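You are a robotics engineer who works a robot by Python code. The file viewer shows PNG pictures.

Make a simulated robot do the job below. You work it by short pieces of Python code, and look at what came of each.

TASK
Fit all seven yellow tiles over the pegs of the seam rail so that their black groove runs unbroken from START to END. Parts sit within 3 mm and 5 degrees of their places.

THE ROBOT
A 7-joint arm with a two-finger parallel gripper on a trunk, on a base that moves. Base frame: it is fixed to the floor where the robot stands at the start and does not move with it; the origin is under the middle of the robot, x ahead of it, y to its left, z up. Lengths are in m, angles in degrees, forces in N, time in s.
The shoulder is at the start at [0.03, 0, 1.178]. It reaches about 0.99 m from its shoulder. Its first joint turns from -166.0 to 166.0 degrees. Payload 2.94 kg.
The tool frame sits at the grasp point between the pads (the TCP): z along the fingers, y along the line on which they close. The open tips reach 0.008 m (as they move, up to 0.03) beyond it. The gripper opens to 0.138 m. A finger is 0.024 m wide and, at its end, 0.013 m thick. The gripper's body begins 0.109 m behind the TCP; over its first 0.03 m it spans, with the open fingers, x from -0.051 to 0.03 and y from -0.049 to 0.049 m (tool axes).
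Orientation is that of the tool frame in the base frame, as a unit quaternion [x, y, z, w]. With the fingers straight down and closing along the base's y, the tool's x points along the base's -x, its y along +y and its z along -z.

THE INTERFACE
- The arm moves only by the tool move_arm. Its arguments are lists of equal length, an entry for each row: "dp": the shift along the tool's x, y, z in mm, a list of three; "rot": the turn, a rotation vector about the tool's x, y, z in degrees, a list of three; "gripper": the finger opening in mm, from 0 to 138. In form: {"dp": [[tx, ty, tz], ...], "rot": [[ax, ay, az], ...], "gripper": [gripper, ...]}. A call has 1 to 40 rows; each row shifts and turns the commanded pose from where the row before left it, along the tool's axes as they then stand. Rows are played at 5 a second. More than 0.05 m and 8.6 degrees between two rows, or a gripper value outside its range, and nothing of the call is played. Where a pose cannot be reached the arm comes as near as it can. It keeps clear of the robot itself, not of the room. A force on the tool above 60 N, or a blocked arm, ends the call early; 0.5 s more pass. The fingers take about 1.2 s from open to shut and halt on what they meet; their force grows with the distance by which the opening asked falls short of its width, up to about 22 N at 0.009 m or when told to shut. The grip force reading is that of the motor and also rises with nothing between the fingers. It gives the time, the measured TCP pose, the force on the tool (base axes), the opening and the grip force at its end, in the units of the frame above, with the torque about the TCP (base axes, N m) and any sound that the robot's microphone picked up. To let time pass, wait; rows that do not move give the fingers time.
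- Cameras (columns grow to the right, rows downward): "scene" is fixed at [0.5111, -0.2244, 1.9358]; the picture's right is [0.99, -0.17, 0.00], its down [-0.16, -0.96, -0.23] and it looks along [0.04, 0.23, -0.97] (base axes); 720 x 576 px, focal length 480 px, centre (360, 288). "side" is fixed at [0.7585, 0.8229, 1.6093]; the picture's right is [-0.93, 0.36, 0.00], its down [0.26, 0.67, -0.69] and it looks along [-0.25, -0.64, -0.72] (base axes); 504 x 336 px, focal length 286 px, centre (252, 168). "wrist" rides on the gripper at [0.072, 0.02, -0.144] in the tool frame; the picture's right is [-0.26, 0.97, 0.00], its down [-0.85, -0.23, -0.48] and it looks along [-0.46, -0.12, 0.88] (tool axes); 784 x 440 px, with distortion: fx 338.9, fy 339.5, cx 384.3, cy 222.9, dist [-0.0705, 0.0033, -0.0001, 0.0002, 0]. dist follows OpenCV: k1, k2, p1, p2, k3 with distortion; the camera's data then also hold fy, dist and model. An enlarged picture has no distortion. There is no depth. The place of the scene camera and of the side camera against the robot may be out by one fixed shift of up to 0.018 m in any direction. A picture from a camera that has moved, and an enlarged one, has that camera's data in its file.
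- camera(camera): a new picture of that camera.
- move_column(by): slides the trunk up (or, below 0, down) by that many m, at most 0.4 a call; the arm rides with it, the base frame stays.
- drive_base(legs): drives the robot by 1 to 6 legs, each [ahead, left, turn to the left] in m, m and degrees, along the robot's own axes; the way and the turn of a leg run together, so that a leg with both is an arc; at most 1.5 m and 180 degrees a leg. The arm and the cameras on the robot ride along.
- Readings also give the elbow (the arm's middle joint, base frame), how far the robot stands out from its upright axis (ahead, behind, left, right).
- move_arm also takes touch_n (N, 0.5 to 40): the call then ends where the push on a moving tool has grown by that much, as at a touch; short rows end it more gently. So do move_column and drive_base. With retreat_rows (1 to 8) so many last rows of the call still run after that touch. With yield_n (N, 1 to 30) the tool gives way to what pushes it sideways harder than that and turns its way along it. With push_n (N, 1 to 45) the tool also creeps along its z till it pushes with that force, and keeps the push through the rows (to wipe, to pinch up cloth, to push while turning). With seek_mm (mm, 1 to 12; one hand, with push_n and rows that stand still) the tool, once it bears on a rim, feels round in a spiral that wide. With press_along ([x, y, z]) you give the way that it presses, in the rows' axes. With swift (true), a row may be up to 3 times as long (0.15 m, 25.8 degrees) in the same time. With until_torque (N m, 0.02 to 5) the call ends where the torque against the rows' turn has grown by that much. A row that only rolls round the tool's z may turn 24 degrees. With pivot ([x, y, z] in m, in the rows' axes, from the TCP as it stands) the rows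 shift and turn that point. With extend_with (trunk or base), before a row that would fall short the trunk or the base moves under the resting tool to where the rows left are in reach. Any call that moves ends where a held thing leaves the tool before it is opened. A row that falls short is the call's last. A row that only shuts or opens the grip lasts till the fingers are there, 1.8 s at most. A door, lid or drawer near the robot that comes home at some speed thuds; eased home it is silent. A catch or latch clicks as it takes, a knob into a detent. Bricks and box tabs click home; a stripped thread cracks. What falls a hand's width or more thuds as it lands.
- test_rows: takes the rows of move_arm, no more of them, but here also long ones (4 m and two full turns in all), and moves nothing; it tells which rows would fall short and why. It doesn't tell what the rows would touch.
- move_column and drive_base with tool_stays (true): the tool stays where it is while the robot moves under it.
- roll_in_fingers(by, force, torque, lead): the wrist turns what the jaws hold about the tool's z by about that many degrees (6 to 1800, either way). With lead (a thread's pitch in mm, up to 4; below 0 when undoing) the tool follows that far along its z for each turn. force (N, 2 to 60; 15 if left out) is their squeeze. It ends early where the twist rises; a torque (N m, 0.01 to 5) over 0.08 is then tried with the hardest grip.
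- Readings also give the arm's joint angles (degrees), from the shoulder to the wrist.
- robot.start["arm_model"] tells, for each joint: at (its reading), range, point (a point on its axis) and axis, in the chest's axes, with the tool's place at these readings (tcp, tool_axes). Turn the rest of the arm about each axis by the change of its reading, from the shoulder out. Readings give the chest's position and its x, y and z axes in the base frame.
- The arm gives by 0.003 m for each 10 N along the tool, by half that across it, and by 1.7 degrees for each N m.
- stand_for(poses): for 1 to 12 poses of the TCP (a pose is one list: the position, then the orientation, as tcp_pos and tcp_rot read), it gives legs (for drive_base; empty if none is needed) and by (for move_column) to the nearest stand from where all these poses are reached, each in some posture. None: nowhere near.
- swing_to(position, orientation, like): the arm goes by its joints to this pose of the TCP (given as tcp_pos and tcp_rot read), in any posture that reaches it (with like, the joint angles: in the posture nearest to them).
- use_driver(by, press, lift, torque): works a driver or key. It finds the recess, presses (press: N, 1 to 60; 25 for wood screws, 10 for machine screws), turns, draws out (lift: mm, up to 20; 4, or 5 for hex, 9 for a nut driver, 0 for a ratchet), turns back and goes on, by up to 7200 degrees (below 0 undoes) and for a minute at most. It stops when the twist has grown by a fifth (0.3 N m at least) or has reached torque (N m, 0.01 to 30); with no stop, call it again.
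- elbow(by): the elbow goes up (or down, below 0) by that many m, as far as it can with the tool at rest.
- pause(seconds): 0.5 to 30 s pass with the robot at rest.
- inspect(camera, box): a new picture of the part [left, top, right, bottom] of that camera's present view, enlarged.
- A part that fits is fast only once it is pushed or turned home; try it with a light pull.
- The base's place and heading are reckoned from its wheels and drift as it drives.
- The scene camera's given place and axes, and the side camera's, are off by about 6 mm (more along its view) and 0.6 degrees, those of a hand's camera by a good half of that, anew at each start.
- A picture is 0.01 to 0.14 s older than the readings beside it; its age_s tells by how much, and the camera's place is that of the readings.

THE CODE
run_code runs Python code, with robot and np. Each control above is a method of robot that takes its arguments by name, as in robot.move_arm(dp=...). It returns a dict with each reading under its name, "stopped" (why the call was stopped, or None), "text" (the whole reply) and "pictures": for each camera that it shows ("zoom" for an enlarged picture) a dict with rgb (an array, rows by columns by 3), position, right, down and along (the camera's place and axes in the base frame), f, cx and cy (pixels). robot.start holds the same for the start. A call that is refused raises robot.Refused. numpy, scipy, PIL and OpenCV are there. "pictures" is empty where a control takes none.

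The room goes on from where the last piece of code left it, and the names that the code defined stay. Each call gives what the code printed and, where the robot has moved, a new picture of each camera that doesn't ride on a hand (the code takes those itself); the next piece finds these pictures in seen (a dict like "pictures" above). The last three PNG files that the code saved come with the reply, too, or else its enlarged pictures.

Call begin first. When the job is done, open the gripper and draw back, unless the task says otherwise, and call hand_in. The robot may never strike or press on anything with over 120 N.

Request:
begin()

```text
The code runs in /workdir/runs/start0.
t: 0.0
tcp_pos: [0.2061, -0.2714, 1.149]
tcp_rot: [0.0, 1.0, 0.0, 0.0]
wrist_force: [-0.5, -0.5, -0.5]
torque: [0.0, -0.02, 0.03]
width: 0.1381
finger_force: 0.1
joint angles: [0.7, -10.8, -50.4, 121.8, -9.1, 65.4, -46.8]
elbow: [-0.0163, -0.0265, 1.5377]
trunk travel left (down, up): [-0.398, 0.055]
robot x, y, heading: [0.0004, -0.0, -0.0]
stands out: [0.283, 0.283, 0.283, 0.365]
chest position: [0.0006, -0.0001, 1.1782]
chest axes: [[1.0, 0.0, 0.0], [0.0, 1.0, 0.0], [0.0, 0.0, 1.0]]
at 0 s; pictures: scene, side
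```

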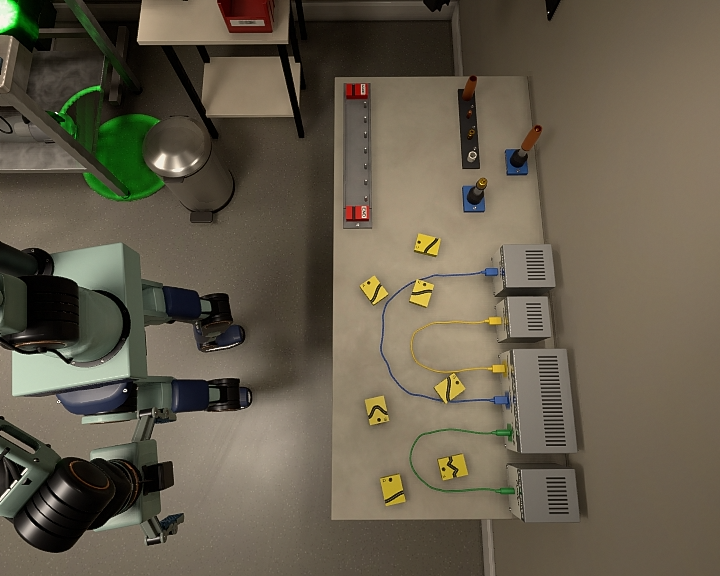

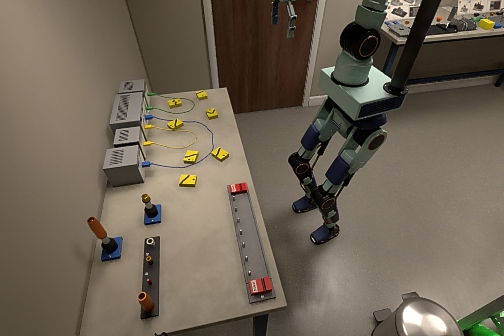

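```python
print(robot.start.keys())
for k,v in robot.start.items():
    if k not in('pictures','text'): print(k,v)
for c,p in robot.start['pictures'].items():
    print(c,{k:v for k,v in p.items() if k!='rgb'})
from PIL import Image
def save(p,name): Image.fromarray(p['rgb']).save(name)
r=robot.inspect(camera='scene',box=[320,70,440,240]); save(r['pictures']['zoom'],'a.png'); print(r['text']); print({k:v for k,v in r['pictures']['zoom'].items() if k!='rgb'})
r=robot.inspect(camera='scene',box=[350,220,470,320]); save(r['pictures']['zoom'],'b.png')
r=robot.inspect(camera='scene',box=[350,360,500,520]); save(r['pictures']['zoom'],'c.png')
```

```text
dict_keys(['stopped', 'text', 't', 'tcp_pos', 'tcp_rot', 'wrist_force', 'torque', 'width', 'finger_force', 'joint angles', 'elbow', 'trunk travel left (down, up)', 'robot x, y, heading', 'stands out', 'chest position', 'chest axes', 'pictures', 'arm_model'])
stopped None
t 0.0
tcp_pos [0.2061, -0.2714, 1.149]
tcp_rot [0.0, 1.0, 0.0, 0.0]
wrist_force [-0.5, -0.5, -0.5]
torque [0.0, -0.02, 0.03]
width 0.1381
finger_force 0.1
joint angles [0.7, -10.8, -50.4, 121.8, -9.1, 65.4, -46.8]
elbow [-0.0163, -0.0265, 1.5377]
trunk travel left (down, up) [-0.398, 0.055]
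robot x, y, heading [0.0004, -0.0, -0.0]
stands out [0.283, 0.283, 0.283, 0.365]
chest position [0.0006, -0.0001, 1.1782]
chest axes [[1.0, 0.0, 0.0], [0.0, 1.0, 0.0], [0.0, 0.0, 1.0]]
arm_model {'at': [0.72, -10.79, -50.42, 121.8, -9.13, 65.41, -46.81], 'range': [[-164.0, 164.0], [-84.0, 118.0], [-147.0, 147.0], [2.0, 147.0], [-164.0, 164.0], [-115.0, 115.0], [-172.0, 172.0]], 'point': [[0.03, 0.0, -0.14], [0.03, 0.0, 0.0], [0.0098, 0.0002, 0.1061], [-0.0163, -0.0258, 0.3577], [0.059, -0.114, 0.3418], [0.2071, -0.2718, 0.2427], [0.2071, -0.2718, 0.1727]], 'axis': [[0.0, 0.0, -1.0], [0.0126, 0.9999, 0.0], [-0.1872, 0.0023, 0.9823], [0.7651, 0.6275, 0.1443], [0.6223, -0.663, -0.4163], [0.7291, 0.6844, 0.0], [-0.0001, 0.0001, -1.0]], 'slides': [False, False, False, False, False, False, False], 'tcp': [0.2071, -0.2718, -0.0293], 'tool_axes': [[-1.0, 0.0, 0.0001], [0.0, 1.0, 0.0001], [-0.0001, 0.0001, -1.0]]}
scene {'position': array([ 0.5111, -0.2244,  1.9358]), 'right': array([ 0.986 , -0.1666,  0.    ]), 'down': array([-0.162 , -0.9587, -0.2337]), 'along': array([ 0.0389,  0.2304, -0.9723]), 'f': 479.6, 'cx': 360.0, 'cy': 288.0, 'age_s': 0.11}
wrist {'position': array([ 0.134 , -0.2534,  1.2931]), 'right': array([2.607e-01, 9.655e-01, 6.000e-04]), 'down': array([ 0.8489, -0.2295,  0.4761]), 'along': array([ 0.4597, -0.1236, -0.8794]), 'f': 338.9, 'cx': 384.3, 'cy': 222.9, 'fy': 339.5, 'dist': array([-0.0705,  0.0033, -0.0001,  0.0002,  0.    ]), 'model': 'radial', 'age_s': 0.115}
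side {'position': array([0.7585, 0.8229, 1.6093]), 'right': array([-0.9326,  0.3609,  0.    ]), 'down': array([ 0.2609,  0.6742, -0.691 ]), 'along': array([-0.2494, -0.6444, -0.7229]), 'f': 285.9, 'cx': 252.0, 'cy': 168.0, 'age_s': 0.13}
3.39 times; it has an f, cx and cy of its own
{'position': array([ 0.5111, -0.2244,  1.9358]), 'right': array([ 0.986 , -0.1666,  0.    ]), 'down': array([-0.162 , -0.9587, -0.2337]), 'along': array([ 0.0389,  0.2304, -0.9723]), 'f': 1625.1, 'cx': 292.2, 'cy': 738.6, 'age_s': 0.11}
at 0 s; pictures: a.png, b.png, c.png
```

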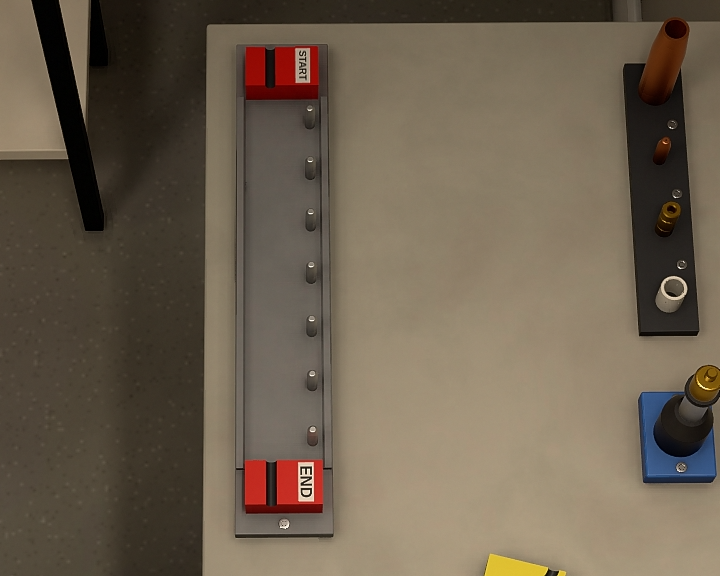

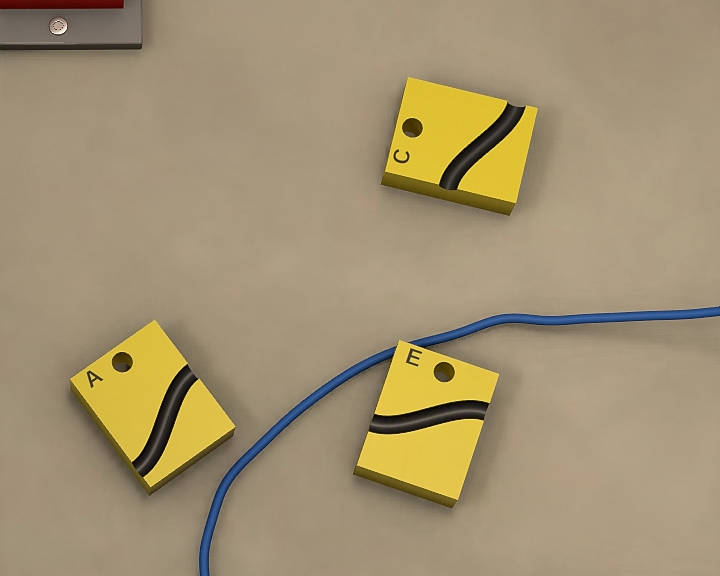

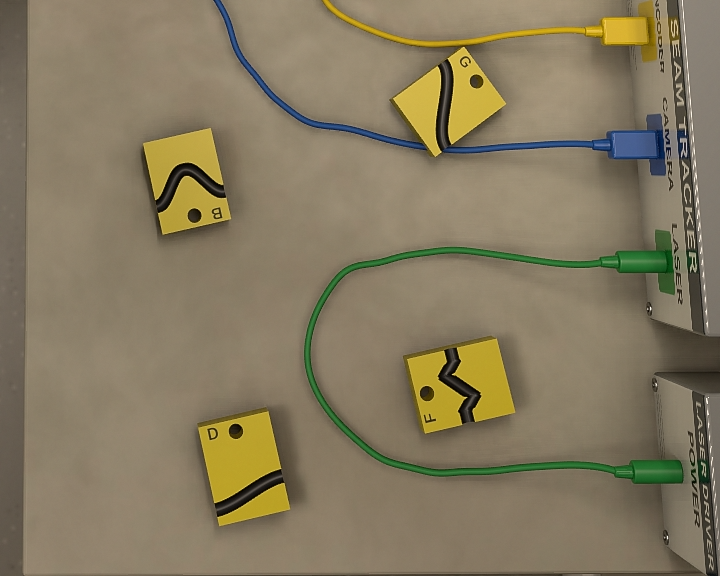

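```python
Z={}
r=robot.inspect(camera='side',box=[150,80,250,200]); Z['s1']=r['pictures']['zoom']; save(Z['s1'],'a.png')
r=robot.inspect(camera='side',box=[200,170,300,320]); Z['s2']=r['pictures']['zoom']; save(Z['s2'],'b.png')
save(robot.start['pictures']['wrist'],'c.png')
```

```text
at 0 s; pictures: a.png, b.png, c.png
```

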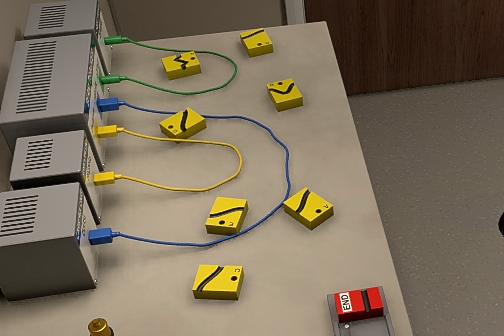

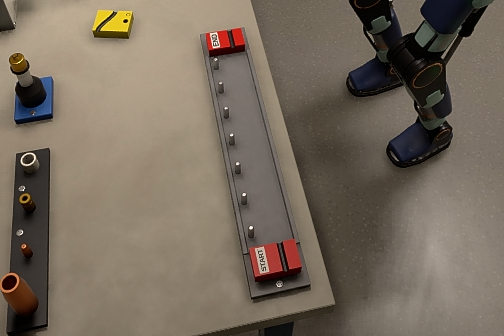

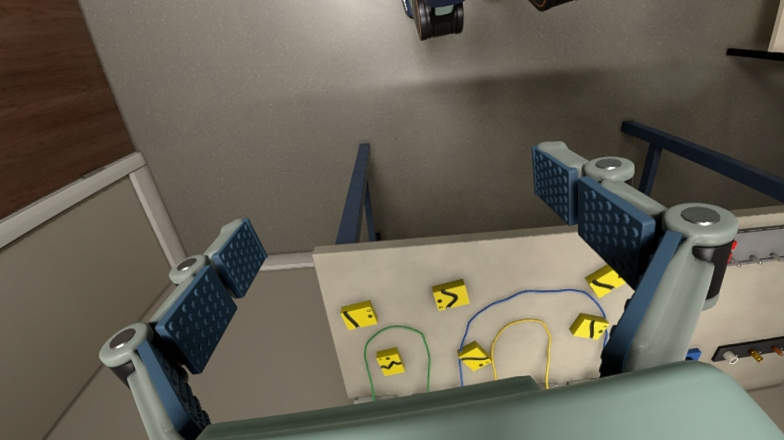

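```python
import cv2
from scipy.spatial.transform import Rotation as Rot
np.set_printoptions(precision=4,suppress=True,linewidth=150)
def ray(p,u,v):
    if 'dist' in p and p['dist'] is not None:
        K=np.array([[p['f'],0,p['cx']],[0,p.get('fy',p['f']),p['cy']],[0,0,1]])
        x,y=cv2.undistortPoints(np.array([[[u,v]]],float),K,np.array(p['dist'],float))[0,0]
    else:
        x=(u-p['cx'])/p['f']; y=(v-p['cy'])/p.get('fy',p['f'])
    d=x*np.array(p['right'])+y*np.array(p['down'])+np.array(p['along'])
    return np.array(p['position']),d/np.linalg.norm(d)
def onz(p,u,v,z):
    o,d=ray(p,u,v); return o+d*(z-o[2])/d[2]
def proj(p,X):
    X=np.atleast_2d(X)-np.array(p['position'])
    x=X@p['right']/(X@p['along']); y=X@p['down']/(X@p['along'])
    if 'dist' in p and p['dist'] is not None:
        k1,k2,p1,p2,k3=p['dist']; r2=x*x+y*y; s=1+k1*r2+k2*r2**2+k3*r2**3
        x,y=x*s+2*p1*x*y+p2*(r2+2*x*x), y*s+p1*(r2+2*y*y)+2*p2*x*y
    return np.c_[x*p['f']+p['cx'],y*p.get('fy',p['f'])+p['cy']]
def tri(rs):
    A=np.zeros((3,3));b=np.zeros(3)
    for o,d in rs:
        M=np.eye(3)-np.outer(d,d);A+=M;b+=M@o
    X=np.linalg.solve(A,b)
    return X,[np.linalg.norm(np.cross(X-o,d)) for o,d in rs]
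sc=robot.start['pictures']['scene']; sd=robot.start['pictures']['side']; wr=robot.start['pictures']['wrist']
print('corner near start',tri([ray(sc,334.5,77),ray(sd,287,306)]))
print('corner far',tri([ray(sc,331,519),ray(sd,226,87.5),ray(wr,313,247)]))
T={'A':((374,290),(220,154)),'C':((427,244),(187,180)),'E':((422,292),(191,156)),'G':((450,387),(175,123)),'B':((376,410),(212,112)),'F':((453,467),(175,102)),'D':((392,490),(202,94))}
for k,(a,b) in T.items(): print(k,tri([ray(sc,*a),ray(sd,*b)]))
print('START',tri([ray(sc,356,89),ray(sd,260,285)]))
print('END',tri([ray(sc,356,212),ray(sd,237,187)]))
```

```text
corner near start (array([0.5837, 0.6191, 0.8269]), [np.float64(0.0011661341632155495), np.float64(0.001166134163215549)])
corner far (array([ 0.4044, -0.4519,  0.8226]), [np.float64(0.005375719794609756), np.float64(0.00891910636700011), np.float64(0.011270692838605174)])
A (array([0.5847, 0.0246, 0.8434]), [np.float64(0.0016462447475609828), np.float64(0.0016462447475611862)])
C (array([0.7312, 0.1139, 0.8455]), [np.float64(0.000495862950764725), np.float64(0.0004958629507646823)])
E (array([0.6932, 0.0001, 0.8484]), [np.float64(0.002080498803691159), np.float64(0.002080498803690846)])
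G (array([ 0.7117, -0.2228,  0.8523]), [np.float64(0.0016778834873148792), np.float64(0.0016778834873150174)])
B (array([ 0.5412, -0.2439,  0.8517]), [np.float64(0.0020460581332964922), np.float64(0.002046058133296577)])
F (array([ 0.6823, -0.3875,  0.85  ]), [np.float64(0.00268010730289777), np.float64(0.0026801073028977743)])
D (array([ 0.5457, -0.4112,  0.8486]), [np.float64(0.0024402255391523693), np.float64(0.0024402255391524617)])
START (array([0.6319, 0.5537, 0.854 ]), [np.float64(0.00015341159583610208), np.float64(0.0001534115958358076)])
END (array([0.5777, 0.2179, 0.8568]), [np.float64(0.001620393214955547), np.float64(0.0016203932149556803)])
at 0 s; pictures: none, as the robot has not moved
```

```python
def ortho(p,c,z,ang=0,w=0.1,h=0.1,res=0.00025):
    # image right = direction ang, image up = ang+90
    a=np.radians(ang); ex=np.array([np.cos(a),np.sin(a),0]); ey=np.array([-np.sin(a),np.cos(a),0])
    nx=int(round(w/res)); ny=int(round(h/res))
    U,V=np.meshgrid((np.arange(nx)-(nx-1)/2)*res,-(np.arange(ny)-(ny-1)/2)*res)
    X=np.array([c[0],c[1],z])+U.reshape(-1,1)*ex+V.reshape(-1,1)*ey
    uv=proj(p,X).astype(np.float32)
    return cv2.remap(np.ascontiguousarray(p['rgb']),uv[:,0].reshape(ny,nx),uv[:,1].reshape(ny,nx),cv2.INTER_CUBIC)
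TZ={}; ims=[]; T0={}
for k,(a,b) in T.items():
    u,v=a
    p=robot.inspect(camera='scene',box=[u-60,v-48,u+60,v+48])['pictures']['zoom']; TZ[k]=p
    c=onz(sc,u,v,0.847); T0[k]=c
    im=ortho(p,c,0.847,0,0.1,0.1,0.0003); im=im.copy(); cv2.putText(im,k,(5,25),0,0.9,(255,255,255),2); ims.append(im)
ims.append(np.zeros_like(ims[0]))
Image.fromarray(np.vstack([np.hstack(ims[:4]),np.hstack(ims[4:])])).save('a.png')
p1=robot.inspect(camera='scene',box=[300,70,420,166])['pictures']['zoom']; p2=robot.inspect(camera='scene',box=[300,145,420,241])['pictures']['zoom']
save(p1,'b.png'); save(p2,'c.png')
```

```text
at 0 s; pictures: a.png, b.png, c.png
```

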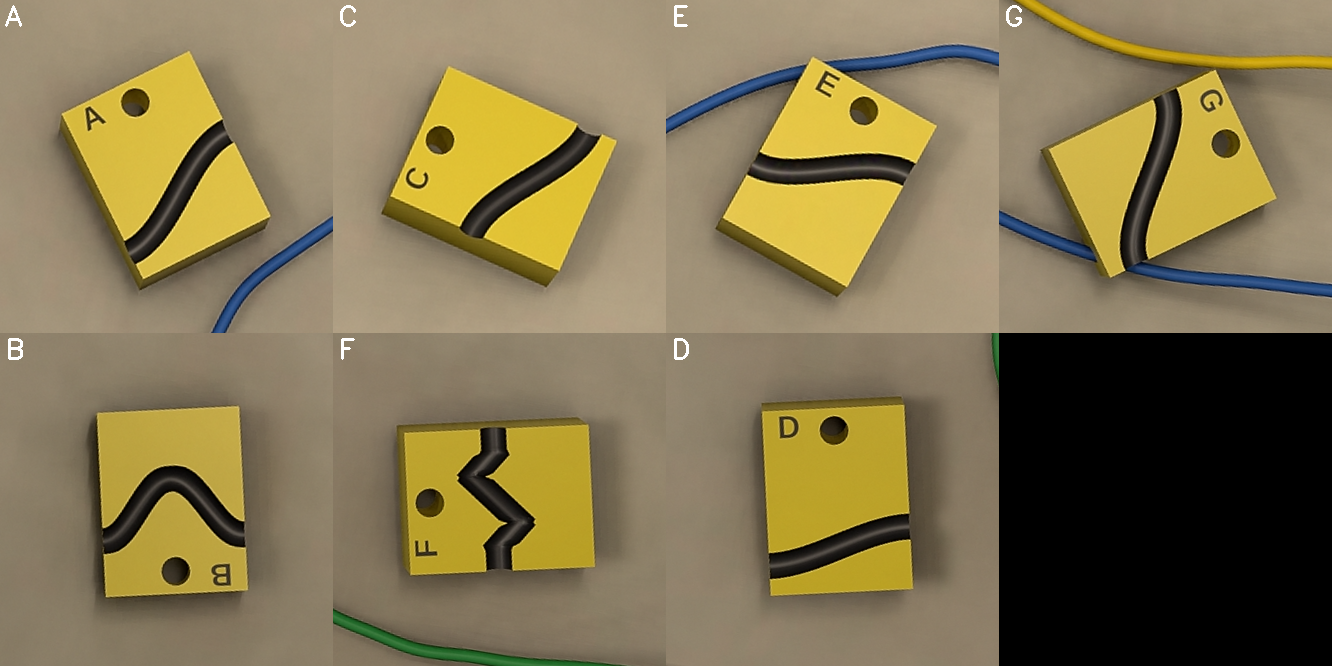

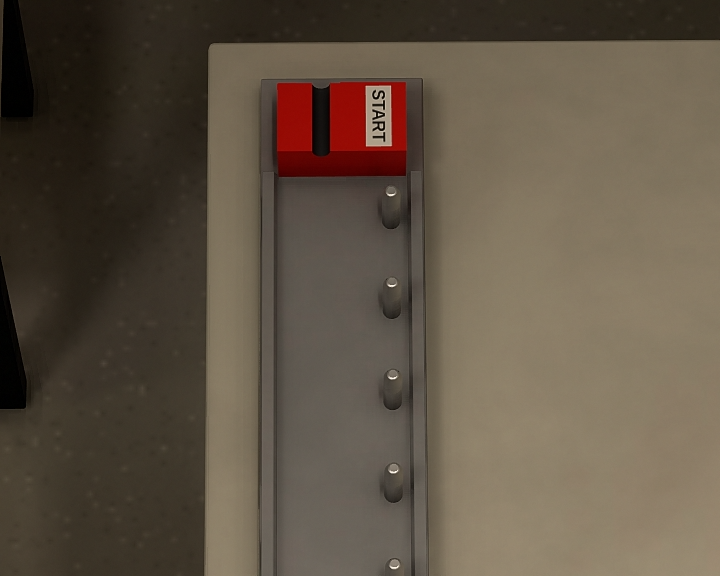

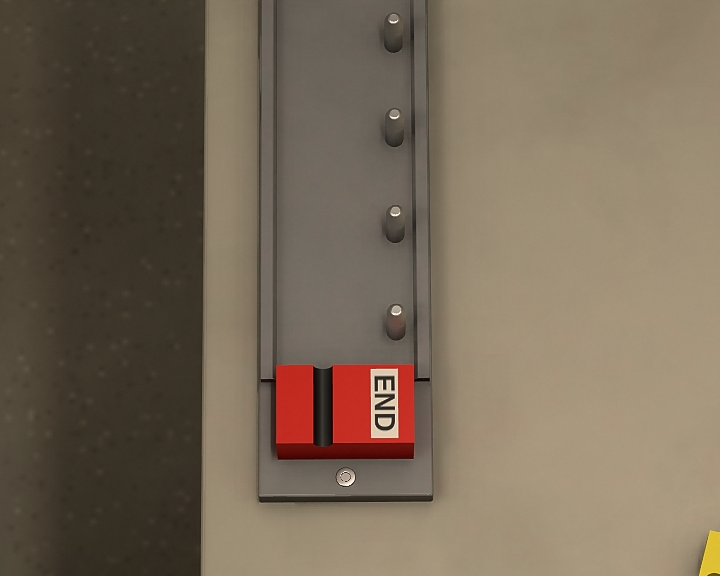

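```python
for p,pts in ((p1,[(391,190),(392,282),(393,374),(394,468)]),(p2,[(394,18),(394,114),(395,210),(396,310)])):
    for u,v in pts: print(onz(p,u,v,0.85))
r=robot.drive_base(legs=[[0,0,-9.6],[0.135,0.08,0]]); print(r['text'])
```

```text
[0.6496 0.516  0.85  ]
[0.6426 0.4722 0.85  ]
[0.6356 0.4292 0.85  ]
[0.6286 0.386  0.85  ]
[0.6286 0.386  0.85  ]
[0.6212 0.3427 0.85  ]
[0.6143 0.3001 0.85  ]
[0.6072 0.2565 0.85  ]
t: 2.3
tcp_pos: [0.3064, -0.2441, 1.1498]
tcp_rot: [0.083, 0.997, 0.001, 0.0]
wrist_force: [0.6, 0.1, -0.3]
torque: [-0.04, 0.02, 0.04]
width: 0.1381
finger_force: 0.1
joint angles: [0.7, -10.8, -50.4, 121.8, -9.1, 65.4, -46.8]
elbow: [0.1267, 0.0353, 1.5348]
trunk travel left (down, up): [-0.398, 0.055]
robot x, y, heading: [0.145, 0.0546, -9.2]
stands out: [0.283, 0.283, 0.283, 0.365]
chest position: [0.1459, 0.0569, 1.1773]
chest axes: [[0.9864, -0.1646, -0.0002], [0.1646, 0.9864, -0.0001], [0.0003, 0.0001, 1.0]]
at 2 s; pictures: scene, side
```

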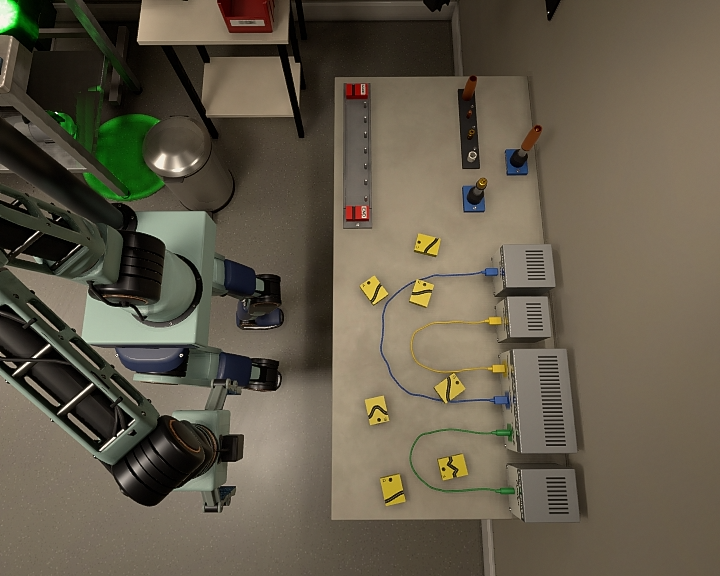

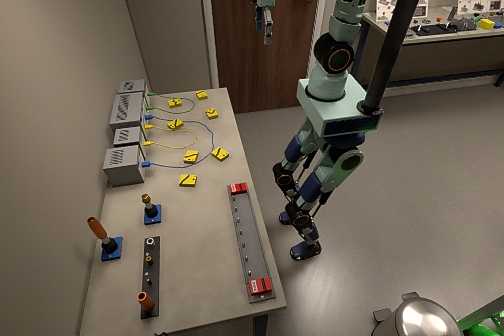

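```python
R0=np.diag([-1.,1,-1])
def RY(psi,tilt=0): return Rot.from_euler('z',psi,degrees=True).as_matrix()@R0@Rot.from_euler('y',tilt,degrees=True).as_matrix()
S={'r':r,'g':138}
def cur():
    r=S['r']; return np.array(r['tcp_pos'],float),Rot.from_quat(r['tcp_rot']).as_matrix()
def yaw(R): return np.degrees(np.arctan2(-R[0,1],R[1,1]))
def rows_to(P,R,p0,Rc,g,step=0.03,astep=7,via=None):
    # straight line, via: signed yaw change to use
    P=np.array(P,float)
    if via is None: rv=Rot.from_matrix(R@Rc.T).as_rotvec(); f=lambda s:Rot.from_rotvec(rv*s).as_matrix()@Rc; ang=np.degrees(np.linalg.norm(rv))
    else:
        Rz=lambda a:Rot.from_euler('z',a,degrees=True).as_matrix()
        rv=Rot.from_matrix((Rz(via)@Rc).T@R).as_rotvec(); f=lambda s:Rz(via*s)@Rc@Rot.from_rotvec(rv*s).as_matrix(); ang=abs(via)+np.degrees(np.linalg.norm(rv))
    n=max(1,int(np.ceil(max(np.linalg.norm(P-p0)/step,ang/astep))))
    dp=[];rot=[];pp=p0;Rp=Rc
    for i in range(1,n+1):
        s=i/n; pi=p0+(P-p0)*s; Ri=f(s)
        dp.append((Rp.T@(pi-pp)*1000).tolist()); rot.append(Rot.from_matrix(Rp.T@Ri).as_rotvec(degrees=True).tolist()); pp,Rp=pi,Ri
    return dp,rot,[float(g)]*n
def brief(r):
    R=Rot.from_quat(r['tcp_rot']).as_matrix()
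    return f"t={r['t']} p={np.array(r['tcp_pos'])} yaw={yaw(R):.2f} z={R[:,2]} F={r['wrist_force']} T={r['torque']} w={r['width']} ff={r['finger_force']} q={r['joint angles']} stop={r['stopped']}"
def go(P,R=None,g=None,step=0.03,astep=7,via=None,quiet=False,**kw):
    p0,Rc=cur()
    if R is None: R=Rc
    if g is not None: S['g']=g
    dp,rot,gr=rows_to(P,R,p0,Rc,S['g'],step,astep,via)
    for i in range(0,len(dp),40):
        r=robot.move_arm(dp=dp[i:i+40],rot=rot[i:i+40],gripper=gr[i:i+40],**kw); S['r']=r
        if r['stopped']: break
    if not quiet or r['stopped']: print(brief(r))
    return r
def test(way):
    p0,Rc=cur(); D=[];Q=[];G=[]
    for P,R,via in way:
        dp,rot,gr=rows_to(P,R,p0,Rc,S['g'],0.15,30,via); D+=dp;Q+=rot;G+=gr; p0,Rc=np.array(P,float),R
    return robot.test_rows(dp=D,rot=Q,gripper=G)['text']
TH={'A':116,'C':156,'E':60,'G':25,'B':-87,'F':183,'D':93}
for k in 'EBGAFCD':
    psi=TH[k]-90; c=T0[k]
    print(k,test([([c[0],c[1],1.0],RY(psi),psi+9.5),([c[0],c[1],0.865],RY(psi),0),([c[0],c[1],0.97],RY(psi),0),([0.63,0.52,0.97],RY(-99.4),-99.4-psi),([0.63,0.52,0.865],RY(-99.4),0)]))
```

```text
E every row is in reach
B every row is in reach
G every row is in reach
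A every row is in reach
F every row is in reach
C every row is in reach
D every row is in reach
at 2 s; pictures: scene, side
```

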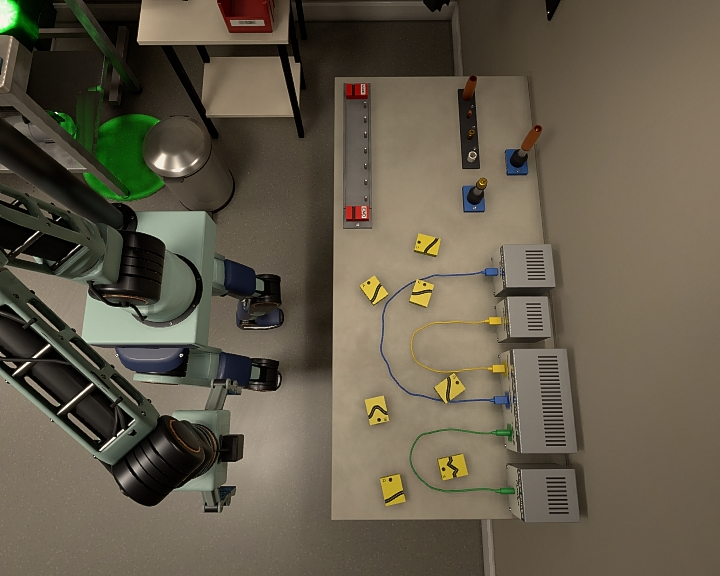

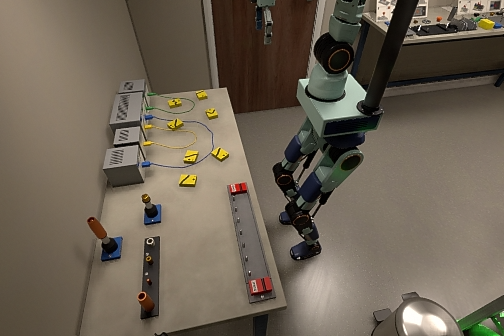

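```python
VIEWS=[]
def snap(name=None,tag=''):
    r=robot.camera(camera='wrist'); p=r['pictures']['wrist']; p=dict(p)
    if 'tcp_pos' in r: S['r']=r
    p['tcp'],p['R']=cur(); p['tag']=tag; p['q']=S['r']['joint angles']; VIEWS.append(p)
    if name: save(p,name)
    return p
go([0.45,-0.24,1.10],RY(-9.4))
go([0.62,-0.28,1.0],RY(-9.4))
p=snap('a.png','far'); print({k:v for k,v in p.items() if k!='rgb'})
print(robot.camera(camera='wrist')['text'])
go([0.66,0.0,1.0],RY(-9.4))
p=snap('b.png','mid')
```

```text
t=4.5 p=[ 0.4511 -0.2408  1.0999] yaw=-9.52 z=[ 0.0002  0.002  -1.    ] F=[-0.5, -0.7, 0.5] T=[0.0, -0.05, 0.0] w=0.1381 ff=0.0 q=[-3.0, 11.7, -45.1, 113.7, 9.7, 58.4, -46.7] stop=None
t=6.4 p=[ 0.6177 -0.2803  0.9998] yaw=-9.40 z=[-0.0025 -0.0058 -1.    ] F=[-1.2, -0.2, -0.3] T=[-0.02, -0.05, -0.03] w=0.1381 ff=0.2 q=[4.3, 42.2, -34.7, 87.2, 26.2, 58.9, -45.8] stop=None
{'position': array([ 0.5504, -0.2505,  1.1447]), 'right': array([ 0.4179,  0.9085, -0.0064]), 'down': array([ 0.801 , -0.3652,  0.4744]), 'along': array([ 0.4286, -0.2034, -0.8803]), 'f': 338.9, 'cx': 384.3, 'cy': 222.9, 'fy': 339.5, 'dist': array([-0.0705,  0.0033, -0.0001,  0.0002,  0.    ]), 'model': 'radial', 'age_s': 0.133, 'tcp': array([ 0.6177, -0.2803,  0.9998]), 'R': array([[-0.9866,  0.1634, -0.0025],
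       [ 0.1634,  0.9865, -0.0058],
       [ 0.0015, -0.0061, -1.    ]]), 'tag': 'far', 'q': [4.3, 42.2, -34.7, 87.2, 26.2, 58.9, -45.8]}
taken
t=8.9 p=[0.6584 0.0009 0.9981] yaw=-9.18 z=[ 0.0017 -0.0041 -1.    ] F=[-0.2, 0.8, -1.2] T=[0.0, 0.03, -0.03] w=0.1381 ff=0.0 q=[-29.8, 32.8, -34.4, 103.4, 23.1, 50.7, -15.5] stop=None
at 9 s; pictures: scene, side, a.png, b.png
```

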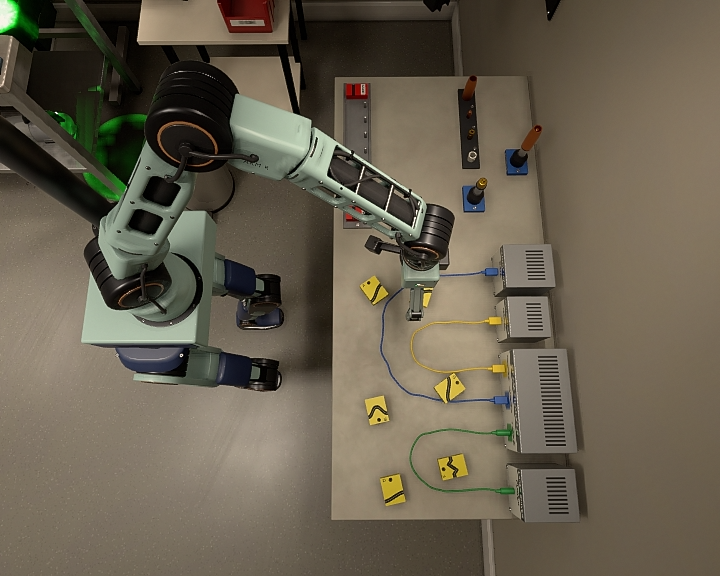

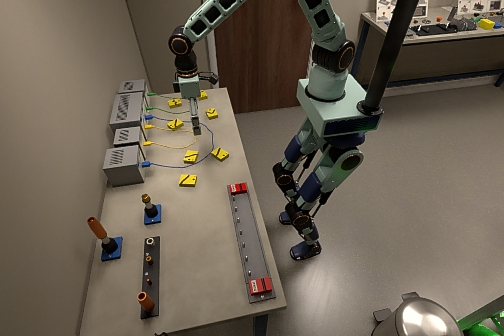

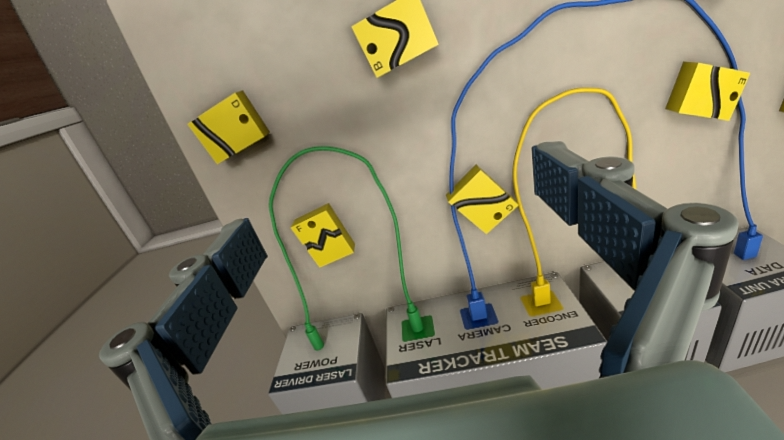

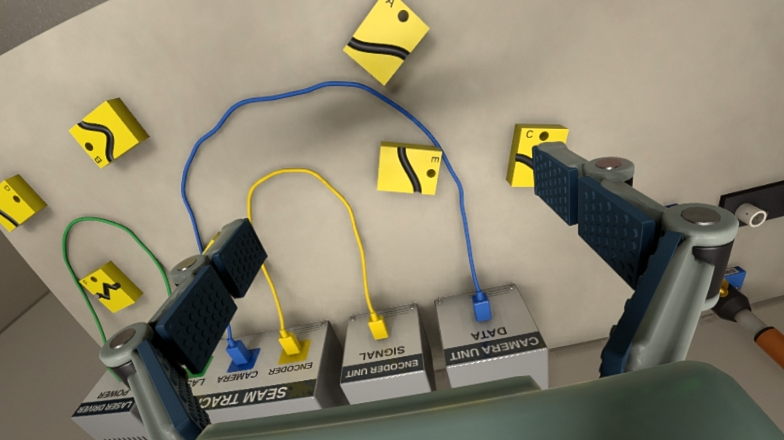

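```python
from scipy import ndimage as ndi
from scipy.optimize import least_squares
w0=robot.start['pictures']['wrist']
Rstart=Rot.from_quat(robot.start['tcp_rot']).as_matrix()
# camera axes in the tool frame (nominal), averaged over views
Cs=[Rstart.T@np.c_[w0['right'],w0['down'],w0['along']]]+[v['R'].T@np.c_[v['right'],v['down'],v['along']] for v in VIEWS]
print(Cs, [v['R'].T@(v['position']-v['tcp']) for v in VIEWS])
def zoomat(X,view,half=0.045,minw=131):
    X=np.array(X,float)
    pts=proj(view,[X+[a*half,b*half,0] for a in(-1,1) for b in(-1,1)])
    c=proj(view,X)[0]
    hh=max((pts[:,1].max()-pts[:,1].min())/2*0.9,minw/2*440/784); hw=hh*784/440
    box=[c[0]-hw,c[1]-hh,c[0]+hw,c[1]+hh]
    box=[int(max(0,box[0])),int(max(0,box[1])),int(min(784,box[2])),int(min(440,box[3]))]
    z=dict(robot.inspect(camera='wrist',box=box)['pictures']['zoom']); z['tcp'],z['R']=view['tcp'],view['R']; z['box']=box
    return z
z=zoomat(T0['E'],VIEWS[-1]); print({k:v for k,v in z.items() if k!='rgb'},z['rgb'].shape)
save(z,'a.png'); Image.fromarray(ortho(z,T0['E'],0.847,TH['E']-90,0.1,0.1,0.0002)).save('b.png')
```

```text
[array([[-0.2607, -0.8489, -0.4597],
       [ 0.9655, -0.2295, -0.1236],
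       [-0.0006, -0.4761,  0.8794]]), array([[-0.2639, -0.8492, -0.4574],
       [ 0.9646, -0.2323, -0.1252],
       [ 0.0001, -0.4743,  0.8804]]), array([[-0.2602, -0.8487, -0.4605],
       [ 0.9655, -0.2292, -0.1232],
       [-0.001 , -0.4767,  0.8791]])] [array([ 0.0715,  0.0175, -0.1449]), array([ 0.0724,  0.0172, -0.1437])]
{'position': array([0.5894, 0.03  , 1.1416]), 'right': array([ 0.4108,  0.9117, -0.0021]), 'down': array([ 0.8005, -0.3596,  0.4795]), 'along': array([ 0.4364, -0.1987, -0.8776]), 'f': 1330.5, 'cx': 318.6, 'cy': 422.3, 'age_s': 0.11, 'tcp': array([0.6584, 0.0009, 0.9981]), 'R': array([[-0.9872,  0.1595,  0.0017],
       [ 0.1594,  0.9872, -0.0041],
       [-0.0023, -0.0038, -1.    ]]), 'box': [304, 117, 501, 228]} (443, 784, 3)
at 9 s; pictures: a.png, b.png
```

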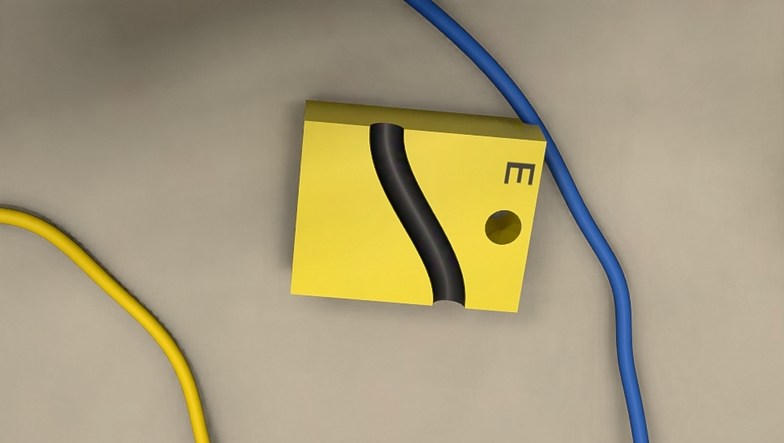

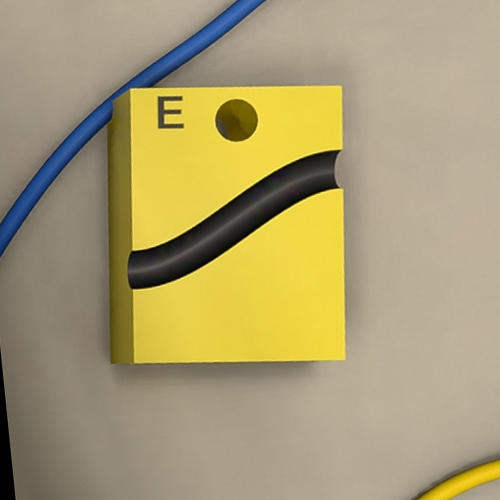

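```python
TW,TL=0.043,0.056
def axes2(th):
    a=np.radians(th); return np.array([np.sin(a),-np.cos(a),0]),np.array([np.cos(a),np.sin(a),0])  # right, up(hole)
def sample(p,X):
    uv=proj(p,X.reshape(-1,3)); im=p.setdefault('_f',ndi.gaussian_filter(p['rgb'].astype(float),(0.8,0.8,0)))
    ok=(uv[:,0]>1)&(uv[:,0]<im.shape[1]-2)&(uv[:,1]>1)&(uv[:,1]<im.shape[0]-2)
    o=np.stack([ndi.map_coordinates(im[...,k],[uv[:,1],uv[:,0]],order=1) for k in range(3)],-1)
    return o.reshape(X.shape),ok.reshape(X.shape[:-1])
def isyel(c): return (c[...,0]>90)&(c[...,2]<0.55*c[...,0])&(c[...,1]>0.7*c[...,0])
def edgepts(p,base,n,rng,test=isyel):
    s=np.arange(-rng,rng+1e-9,0.00005)
    X=base[:,None,:]+s[None,:,None]*n[:,None,:]
    col,ok=sample(p,X); out=[]
    for i in range(len(base)):
        if not ok[i].all(): continue
        c=col[i]; ref=c[:8].mean(0)
        if not test(ref): continue
        d=np.linalg.norm(c-ref,axis=1)
        j=np.argmax(d>30)
        if d[j]<=30: continue
        g=np.linalg.norm(np.gradient(c,axis=0),axis=1); a=max(0,j-6); b=min(len(s),j+12)
        k=a+np.argmax(g[a:b]); lo=max(0,k-6); hi=min(len(s),k+7); w=np.clip(g[lo:hi]-0.5*g[k],0,None)
        out.append(base[i]+n[i]*(w@s[lo:hi])/w.sum())
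    return np.array(out).reshape(-1,3)
def fitline(P,tol=0.00015):
    best=None; rs=np.random.RandomState(0)
    for _ in range(150):
        i,j=rs.choice(len(P),2,replace=False); d=P[j]-P[i]
        if np.linalg.norm(d)<0.005: continue
        d/=np.linalg.norm(d); m=np.linalg.norm(np.cross(P-P[i],d),axis=1)<tol
        if best is None or m.sum()>best.sum(): best=m
    Q=P[best]; c=Q.mean(0); d=np.linalg.svd(Q-c)[2][0]
    return c,d,Q
def coarse(p,c,th,z):
    res=0.0005; im=ortho(p,c,z,th-90,0.1,0.11,res).astype(float)
    m=isyel(im); m2=ndi.binary_opening(m,iterations=2); lv=np.percentile(im[...,0][m2],60)
    m=(m&(im[...,0]>0.8*lv)).astype(np.float32)
    best=None
    for dth in range(-8,9,2):
        t=np.zeros((150,130),np.float32)
        for (w,h,val) in((TW+0.006,TL+0.006,-1),(TW,TL,1)):
            cv2.fillConvexPoly(t,np.round(cv2.boxPoints(((64.5,74.5),(w/res,h/res),-dth))).astype(np.int32),val)
        sc_=cv2.matchTemplate(m,t,cv2.TM_CCORR); _,mx,_,loc=cv2.minMaxLoc(sc_)
        if best is None or mx>best[0]: best=(mx,loc,dth)
    _,loc,dth=best; ex,ey=axes2(th)
    return np.array([c[0],c[1],z])+ex*(loc[0]+64.5-99.5)*res-ey*(loc[1]+74.5-109.5)*res, th+dth
def fittile(p,c,th,z,docoarse=True):
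    if docoarse: c,th=coarse(p,c,th,z)
    c=np.array([c[0],c[1],z])
    for it,rng in enumerate((0.0025,0.0015)):
        ex,ey=axes2(th); L=[]
        for n,t,h,l in((ey,ex,TL/2,TW/2),(ex,ey,TW/2,TL/2),(-ey,ex,TL/2,TW/2),(-ex,ey,TW/2,TL/2)):
            b=c+n*h+np.linspace(-l+0.003,l-0.003,50)[:,None]*t
            L.append(fitline(edgepts(p,b,np.tile(n,(50,1)),rng)))
        C=np.array([tri([L[i][:2],L[(i+1)%4][:2]])[0] for i in range(4)]) # TR, BR, BL, TL
        c=C.mean(0); d=C[0]-C[1]+C[3]-C[2]; e=C[0]-C[3]+C[1]-C[2]; d=d+np.array([-e[1],e[0],0]); th=np.degrees(np.arctan2(d[1],d[0]))
    return dict(c=c,th=th,C=C,w=(np.linalg.norm(C[0]-C[3])+np.linalg.norm(C[1]-C[2]))/2,l=(np.linalg.norm(C[0]-C[1])+np.linalg.norm(C[3]-C[2]))/2,n=[len(l[2]) for l in L],uv=proj(p,C))
f=fittile(z,T0['E'],TH['E'],0.847); print(f)
for k in 'ABCDEFG':
    f=fittile(TZ[k],T0[k],TH[k],0.847); print(k,f['c'],round(f['th'],1),round(f['w'],4),round(f['l'],4),f['n'])
```

```text
{'c': array([0.696 , 0.0057, 0.847 ]), 'th': np.float64(60.76318659279082), 'C': array([[ 0.7279,  0.0194,  0.847 ],
       [ 0.701 , -0.0285,  0.847 ],
       [ 0.6641, -0.0079,  0.847 ],
       [ 0.6909,  0.0401,  0.847 ]]), 'w': np.float64(0.04229645023792995), 'l': np.float64(0.05495718692378348), 'n': [50, 43, 50, 43], 'uv': array([[516.7302, 312.0832],
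       [289.8073, 293.5002],
       [303.9923, 120.1335],
       [546.3529, 141.0994]])}
A [0.586  0.0238 0.847 ] 116.3 0.0427 0.0553 [50, 42, 50, 43]
B [ 0.5451 -0.2451  0.847 ] -87.2 0.0428 0.0554 [50, 42, 50, 42]
C [0.7317 0.1129 0.847 ] 156.0 0.0427 0.0554 [50, 42, 50, 42]
D [ 0.5497 -0.4122  0.847 ] 92.7 0.0428 0.0554 [50, 43, 50, 43]
E [ 0.6947 -0.0015  0.847 ] 60.9 0.0427 0.0554 [50, 43, 50, 42]
F [ 0.6854 -0.3886  0.847 ] -177.5 0.0427 0.0554 [50, 42, 50, 42]
G [ 0.7135 -0.2253  0.847 ] 25.5 0.0428 0.0554 [50, 43, 50, 43]
at 9 s; pictures: none, as the robot has not moved
```

```python
TP={k:(fittile(TZ[k],T0[k],TH[k],0.847)) for k in TH}
off=np.array([0.001,0.006,0])
CAL=[]
def look(keys,tag=''):
    v=snap(None,tag)
    for k in keys:
        c=TP[k]['c']+off; uv=proj(v,c)[0]
        if not(60<uv[0]<720 and 45<uv[1]<360): continue
        zz=zoomat(c,v)
        try:
            f=fittile(zz,c,TP[k]['th'],0.847)
            print(' ',k,f['c'],round(f['th'],2),round(f['w'],4),round(f['l'],4),f['n']); CAL.append((k,zz,f,len(VIEWS)-1))
        except Exception as e: print(' ',k,'fail',e)
look('EAB')
cE=TP['E']['c']+off
for psi,h,dx in((35,0.95,0.01),(80,1.0,0.0),(80,0.93,0.0),(-10,0.93,0.0),(-55,0.97,0.02),(-100,0.93,0.0),(-100,1.02,0.0),(-160,0.95,0.0)):
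    R=RY(psi); P=np.array([cE[0],cE[1],h])+R[:,0]*dx
    go(P,R); S['r']=robot.pause(seconds=0.5); look('EACG')
save(VIEWS[-1],'a.png')
```

```text
E [0.696  0.0057 0.847 ] 60.77 0.0423 0.055 [50, 43, 50, 43]
  B [ 0.5474 -0.2349  0.847 ] -87.28 0.0422 0.0545 [50, 43, 50, 43]
t=10.6 p=[ 0.689  -0.003   0.9511] yaw=35.17 z=[-0.0025  0.0013 -1.    ] F=[-0.5, -0.2, 1.5] T=[0.0, -0.01, 0.01] w=0.1381 ff=0.2 q=[-19.0, 38.6, -21.4, 97.9, 18.4, 47.0, -55.5] stop=None
  E [0.6953 0.0026 0.847 ] 60.77 0.0424 0.055 [50, 43, 50, 42]
  C [0.7323 0.1163 0.847 ] 155.87 0.0424 0.0549 [50, 42, 50, 42]
  G [ 0.7135 -0.2196  0.847 ] 25.48 0.0423 0.0549 [50, 41, 50, 43]
t=13.0 p=[0.6943 0.0062 1.002 ] yaw=80.18 z=[-0.0013  0.0015 -1.    ] F=[-0.5, 0.0, -0.1] T=[0.0, -0.02, -0.01] w=0.1381 ff=0.0 q=[-13.2, 33.5, -12.1, 95.1, 8.5, 52.4, -91.8] stop=None
  E [ 0.6955 -0.0017  0.847 ] 60.86 0.0425 0.0549 [50, 43, 50, 43]
  A [0.5873 0.0236 0.847 ] 116.22 0.0425 0.0551 [50, 42, 50, 43]
  C [0.7321 0.1119 0.847 ] 155.97 0.0422 0.0549 [50, 42, 50, 42]
t=14.6 p=[0.6965 0.0057 0.929 ] yaw=80.18 z=[-0.0028  0.0002 -1.    ] F=[-0.6, -0.6, -0.7] T=[-0.01, 0.0, 0.02] w=0.1381 ff=0.0 q=[-12.6, 40.8, -11.4, 96.4, 10.8, 44.1, -93.5] stop=None
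  E [ 0.6973 -0.0026  0.847 ] 60.74 0.0424 0.0549 [50, 43, 50, 43]
  A [0.5893 0.0229 0.847 ] 116.13 0.0425 0.055 [24, 30, 50, 43]
  C [0.7341 0.111  0.847 ] 155.82 0.0423 0.0549 [50, 42, 50, 42]
t=18.2 p=[0.6968 0.0023 0.9283] yaw=-10.55 z=[ 0.0006  0.006  -1.    ] F=[0.5, -0.4, 0.0] T=[-0.04, -0.01, 0.0] w=0.1381 ff=0.0 q=[-26.7, 44.4, -31.8, 96.7, 30.3, 47.8, -17.6] stop=None
  E [0.6969 0.0066 0.847 ] 60.79 0.0422 0.0548 [50, 43, 50, 42]
  C fail operands could not be broadcast together with shapes (3,3) (9,9) 
  G fail a must be greater than 0 unless no samples are taken
t=20.5 p=[0.6831 0.0223 0.9719] yaw=-55.03 z=[ 0.0018 -0.0009 -1.    ] F=[-0.2, 0.8, -0.5] T=[0.02, -0.01, -0.01] w=0.1381 ff=0.1 q=[-38.7, 42.4, -45.1, 99.3, 36.1, 53.7, 24.4] stop=None
  E [0.7012 0.0091 0.847 ] 60.75 0.0424 0.0549 [50, 43, 50, 42]
  A [0.5932 0.0346 0.847 ] 116.17 0.0424 0.0549 [50, 42, 50, 42]
  G [ 0.7194 -0.2125  0.847 ] 25.36 0.0422 0.0548 [50, 42, 50, 43]
t=22.7 p=[0.6962 0.0043 0.9313] yaw=-100.23 z=[-0.0028  0.0003 -1.    ] F=[0.3, -0.2, 0.8] T=[-0.03, 0.01, 0.01] w=0.1381 ff=0.1 q=[-39.0, 51.9, -50.6, 96.8, 47.7, 55.4, 60.7] stop=None
  E [0.7068 0.0063 0.847 ] 60.83 0.0422 0.0546 [50, 43, 50, 43]
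  A [0.5993 0.0315 0.847 ] 116.25 0.0421 0.0547 [50, 42, 50, 42]
  G [ 0.7253 -0.2145  0.847 ] 25.42 0.0421 0.0545 [50, 42, 50, 43]
t=24.3 p=[0.6975 0.0051 1.0183] yaw=-99.98 z=[ 0.0028 -0.0002 -1.    ] F=[0.4, -0.1, 0.0] T=[0.0, -0.01, 0.02] w=0.1381 ff=0.1 q=[-42.4, 44.9, -56.9, 94.1, 41.1, 64.1, 64.8] stop=None
  E [0.7071 0.0059 0.847 ] 60.84 0.0424 0.0549 [50, 43, 50, 43]
  A [0.5993 0.0312 0.847 ] 116.2 0.0423 0.0549 [50, 42, 50, 42]
  G [ 0.7256 -0.2168  0.847 ] 25.45 0.0425 0.055 [50, 42, 50, 43]
t=27.0 p=[0.6932 0.0024 0.9508] yaw=-160.42 z=[-0.0003  0.002  -1.    ] F=[0.3, 0.1, 0.3] T=[-0.01, 0.0, -0.03] w=0.1381 ff=0.1 q=[-45.4, 57.0, -63.1, 97.2, 56.7, 63.6, 115.3] stop=None
  E [0.709  0.0008 0.847 ] 60.78 0.0422 0.0547 [45, 35, 50, 43]
  A [0.6016 0.0261 0.847 ] 116.15 0.042 0.0546 [50, 33, 49, 42]
  C [0.7457 0.1139 0.847 ] 155.98 0.0422 0.0546 [50, 40, 40, 42]
  G [ 0.7272 -0.2206  0.847 ] 25.39 0.0423 0.0547 [50, 42, 50, 43]
at 27 s; pictures: scene, side, a.png
```

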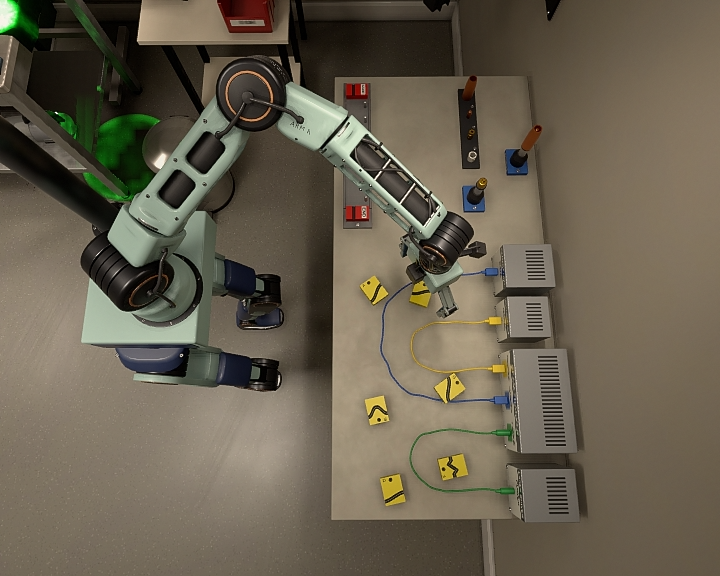

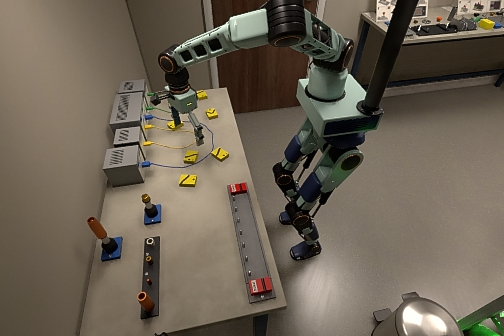

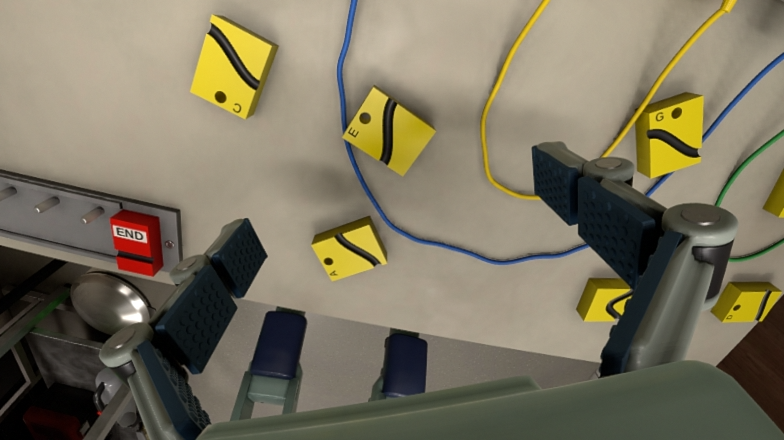

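```python
def corr(p,x):
    q={k:v for k,v in p.items()}
    M=np.c_[p['right'],p['down'],p['along']]
    U,_,Vt=np.linalg.svd(M); M=U@Vt
    q['position']=np.array(p['position'])+M@x[:3]
    M2=M@Rot.from_rotvec(x[3:6]).as_matrix()
    q['right'],q['down'],q['along']=M2.T
    if len(x)>6:
        q['f']=p['f']*(1+x[6]); q['fy']=p.get('fy',p['f'])*(1+x[6])
    return q
def corners(c,th,w,l):
    ex,ey=axes2(th); return np.array([c+ex*a*w/2+ey*b*l/2 for a,b in((1,1),(1,-1),(-1,-1),(-1,1))])
def bundle(CAL,usef=False,perview=True):
    keys=sorted(set(c[0] for c in CAL)); vs=sorted(set(c[3] for c in CAL))
    def res(x):
        cam=x[:7].copy()
        out=[[cam[6]/(0.01 if usef else 1e-6)]]
        w,l=x[7:9]; t=x[9:9+4*len(keys)].reshape(-1,4); pv=x[9+4*len(keys):].reshape(-1,6)
        for k,zz,f,vi in CAL:
            i=keys.index(k); C=corners(t[i,:3],t[i,3],w,l)
            cc=cam.copy(); cc[:6]+=pv[vs.index(vi)]
            out.append(((proj(corr(zz,cc),C)-f['uv'])*339/zz['f']/0.15).ravel())
        out.append((pv/np.array([3e-4]*3+[1e-3]*3)).ravel())
        out.append((t[:,2]-t[:,2].mean())/0.001)
        return np.concatenate(out)
    x0=np.r_[np.zeros(7),0.043,0.056,np.concatenate([np.r_[TP[k]['c']+off,TP[k]['th']] for k in keys]),np.zeros(6*len(vs))]
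    s=least_squares(res,x0,loss='soft_l1',x_scale='jac')
    x=s.x; sd_=np.sqrt(np.diag(np.linalg.inv(s.jac.T@s.jac)))
    print('cam',x[:3]*1000,np.degrees(x[3:6]),x[6],'sd',sd_[:3]*1000,np.degrees(sd_[3:6]),sd_[6]); print('size',x[7:9]*1000,'rms',np.sqrt(np.mean(s.fun**2)))
    t=x[9:9+4*len(keys)].reshape(-1,4)
    for k,a in zip(keys,t): print(k,a)
    pv=x[9+4*len(keys):].reshape(-1,6); print(np.c_[pv[:,:3]*1000,np.degrees(pv[:,3:])].round(2))
    return x[:7],dict(zip(keys,t)),x[7:9]
CAM,TT,SZ=bundle(CAL)
_=bundle(CAL,True)
```

```text
cam [-3.5361  2.0131  6.6076] [-0.1198  0.5043 -1.1316] -4.234865047650732e-11 sd [ 1.6879 36.3315 67.346 ] [0.0421 0.5808 1.0744] 9.999998940443045e-07
size [42.8238 55.4962] rms 0.5514491147016731
A [  0.5921   0.0255   0.8394 117.4111]
B [  0.5567  -0.2455   0.8382 -86.05  ]
C [  0.7364   0.1178   0.8393 157.1742]
E [ 0.7017  0.0022  0.8393 62.0332]
G [ 0.7251 -0.222   0.8393 26.6939]
[[ 0.45  0.23 -0.01 -0.04  0.03 -0.  ]
 [-0.45 -0.49  0.36  0.02  0.   -0.02]
 [-0.4  -0.11 -0.02  0.   -0.19  0.  ]
 [ 0.4  -0.08  0.59  0.05  0.02 -0.01]
 [ 0.18 -0.02 -0.06  0.    0.02  0.01]
 [-0.02  0.27  0.49 -0.01 -0.   -0.02]
 [-0.54 -0.24 -0.44 -0.03  0.    0.05]
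 [-0.13 -0.03 -0.28  0.06 -0.12 -0.02]
 [ 0.44  0.98 -0.28 -0.03  0.04  0.02]]
cam [-3.5349  1.7826  7.085 ] [-0.1173  0.5038 -1.1313] -0.00018844871399339056 sd [ 1.6862 36.3996 67.5122] [0.0506 0.5802 1.0735] 0.0021107296394830433
size [42.8292 55.503 ] rms 0.5513163392652315
A [  0.5921   0.0255   0.8389 117.4109]
B [  0.5567  -0.2456   0.8377 -86.0517]
C [  0.7364   0.1178   0.8388 157.1735]
E [ 0.7017  0.0022  0.8388 62.0328]
G [ 0.7251 -0.222   0.8387 26.6936]
[[ 0.45  0.23 -0.01 -0.04  0.03 -0.  ]
 [-0.45 -0.49  0.36  0.02  0.   -0.02]
 [-0.41 -0.11 -0.02  0.   -0.19  0.  ]
 [ 0.4  -0.08  0.59  0.05  0.02 -0.01]
 [ 0.18 -0.02 -0.06  0.    0.02  0.01]
 [-0.02  0.27  0.48 -0.01 -0.   -0.02]
 [-0.54 -0.25 -0.44 -0.03  0.    0.05]
 [-0.13 -0.03 -0.28  0.06 -0.12 -0.02]
 [ 0.44  0.98 -0.29 -0.03  0.04  0.02]]
at 27 s; pictures: none, as the robot has not moved
```

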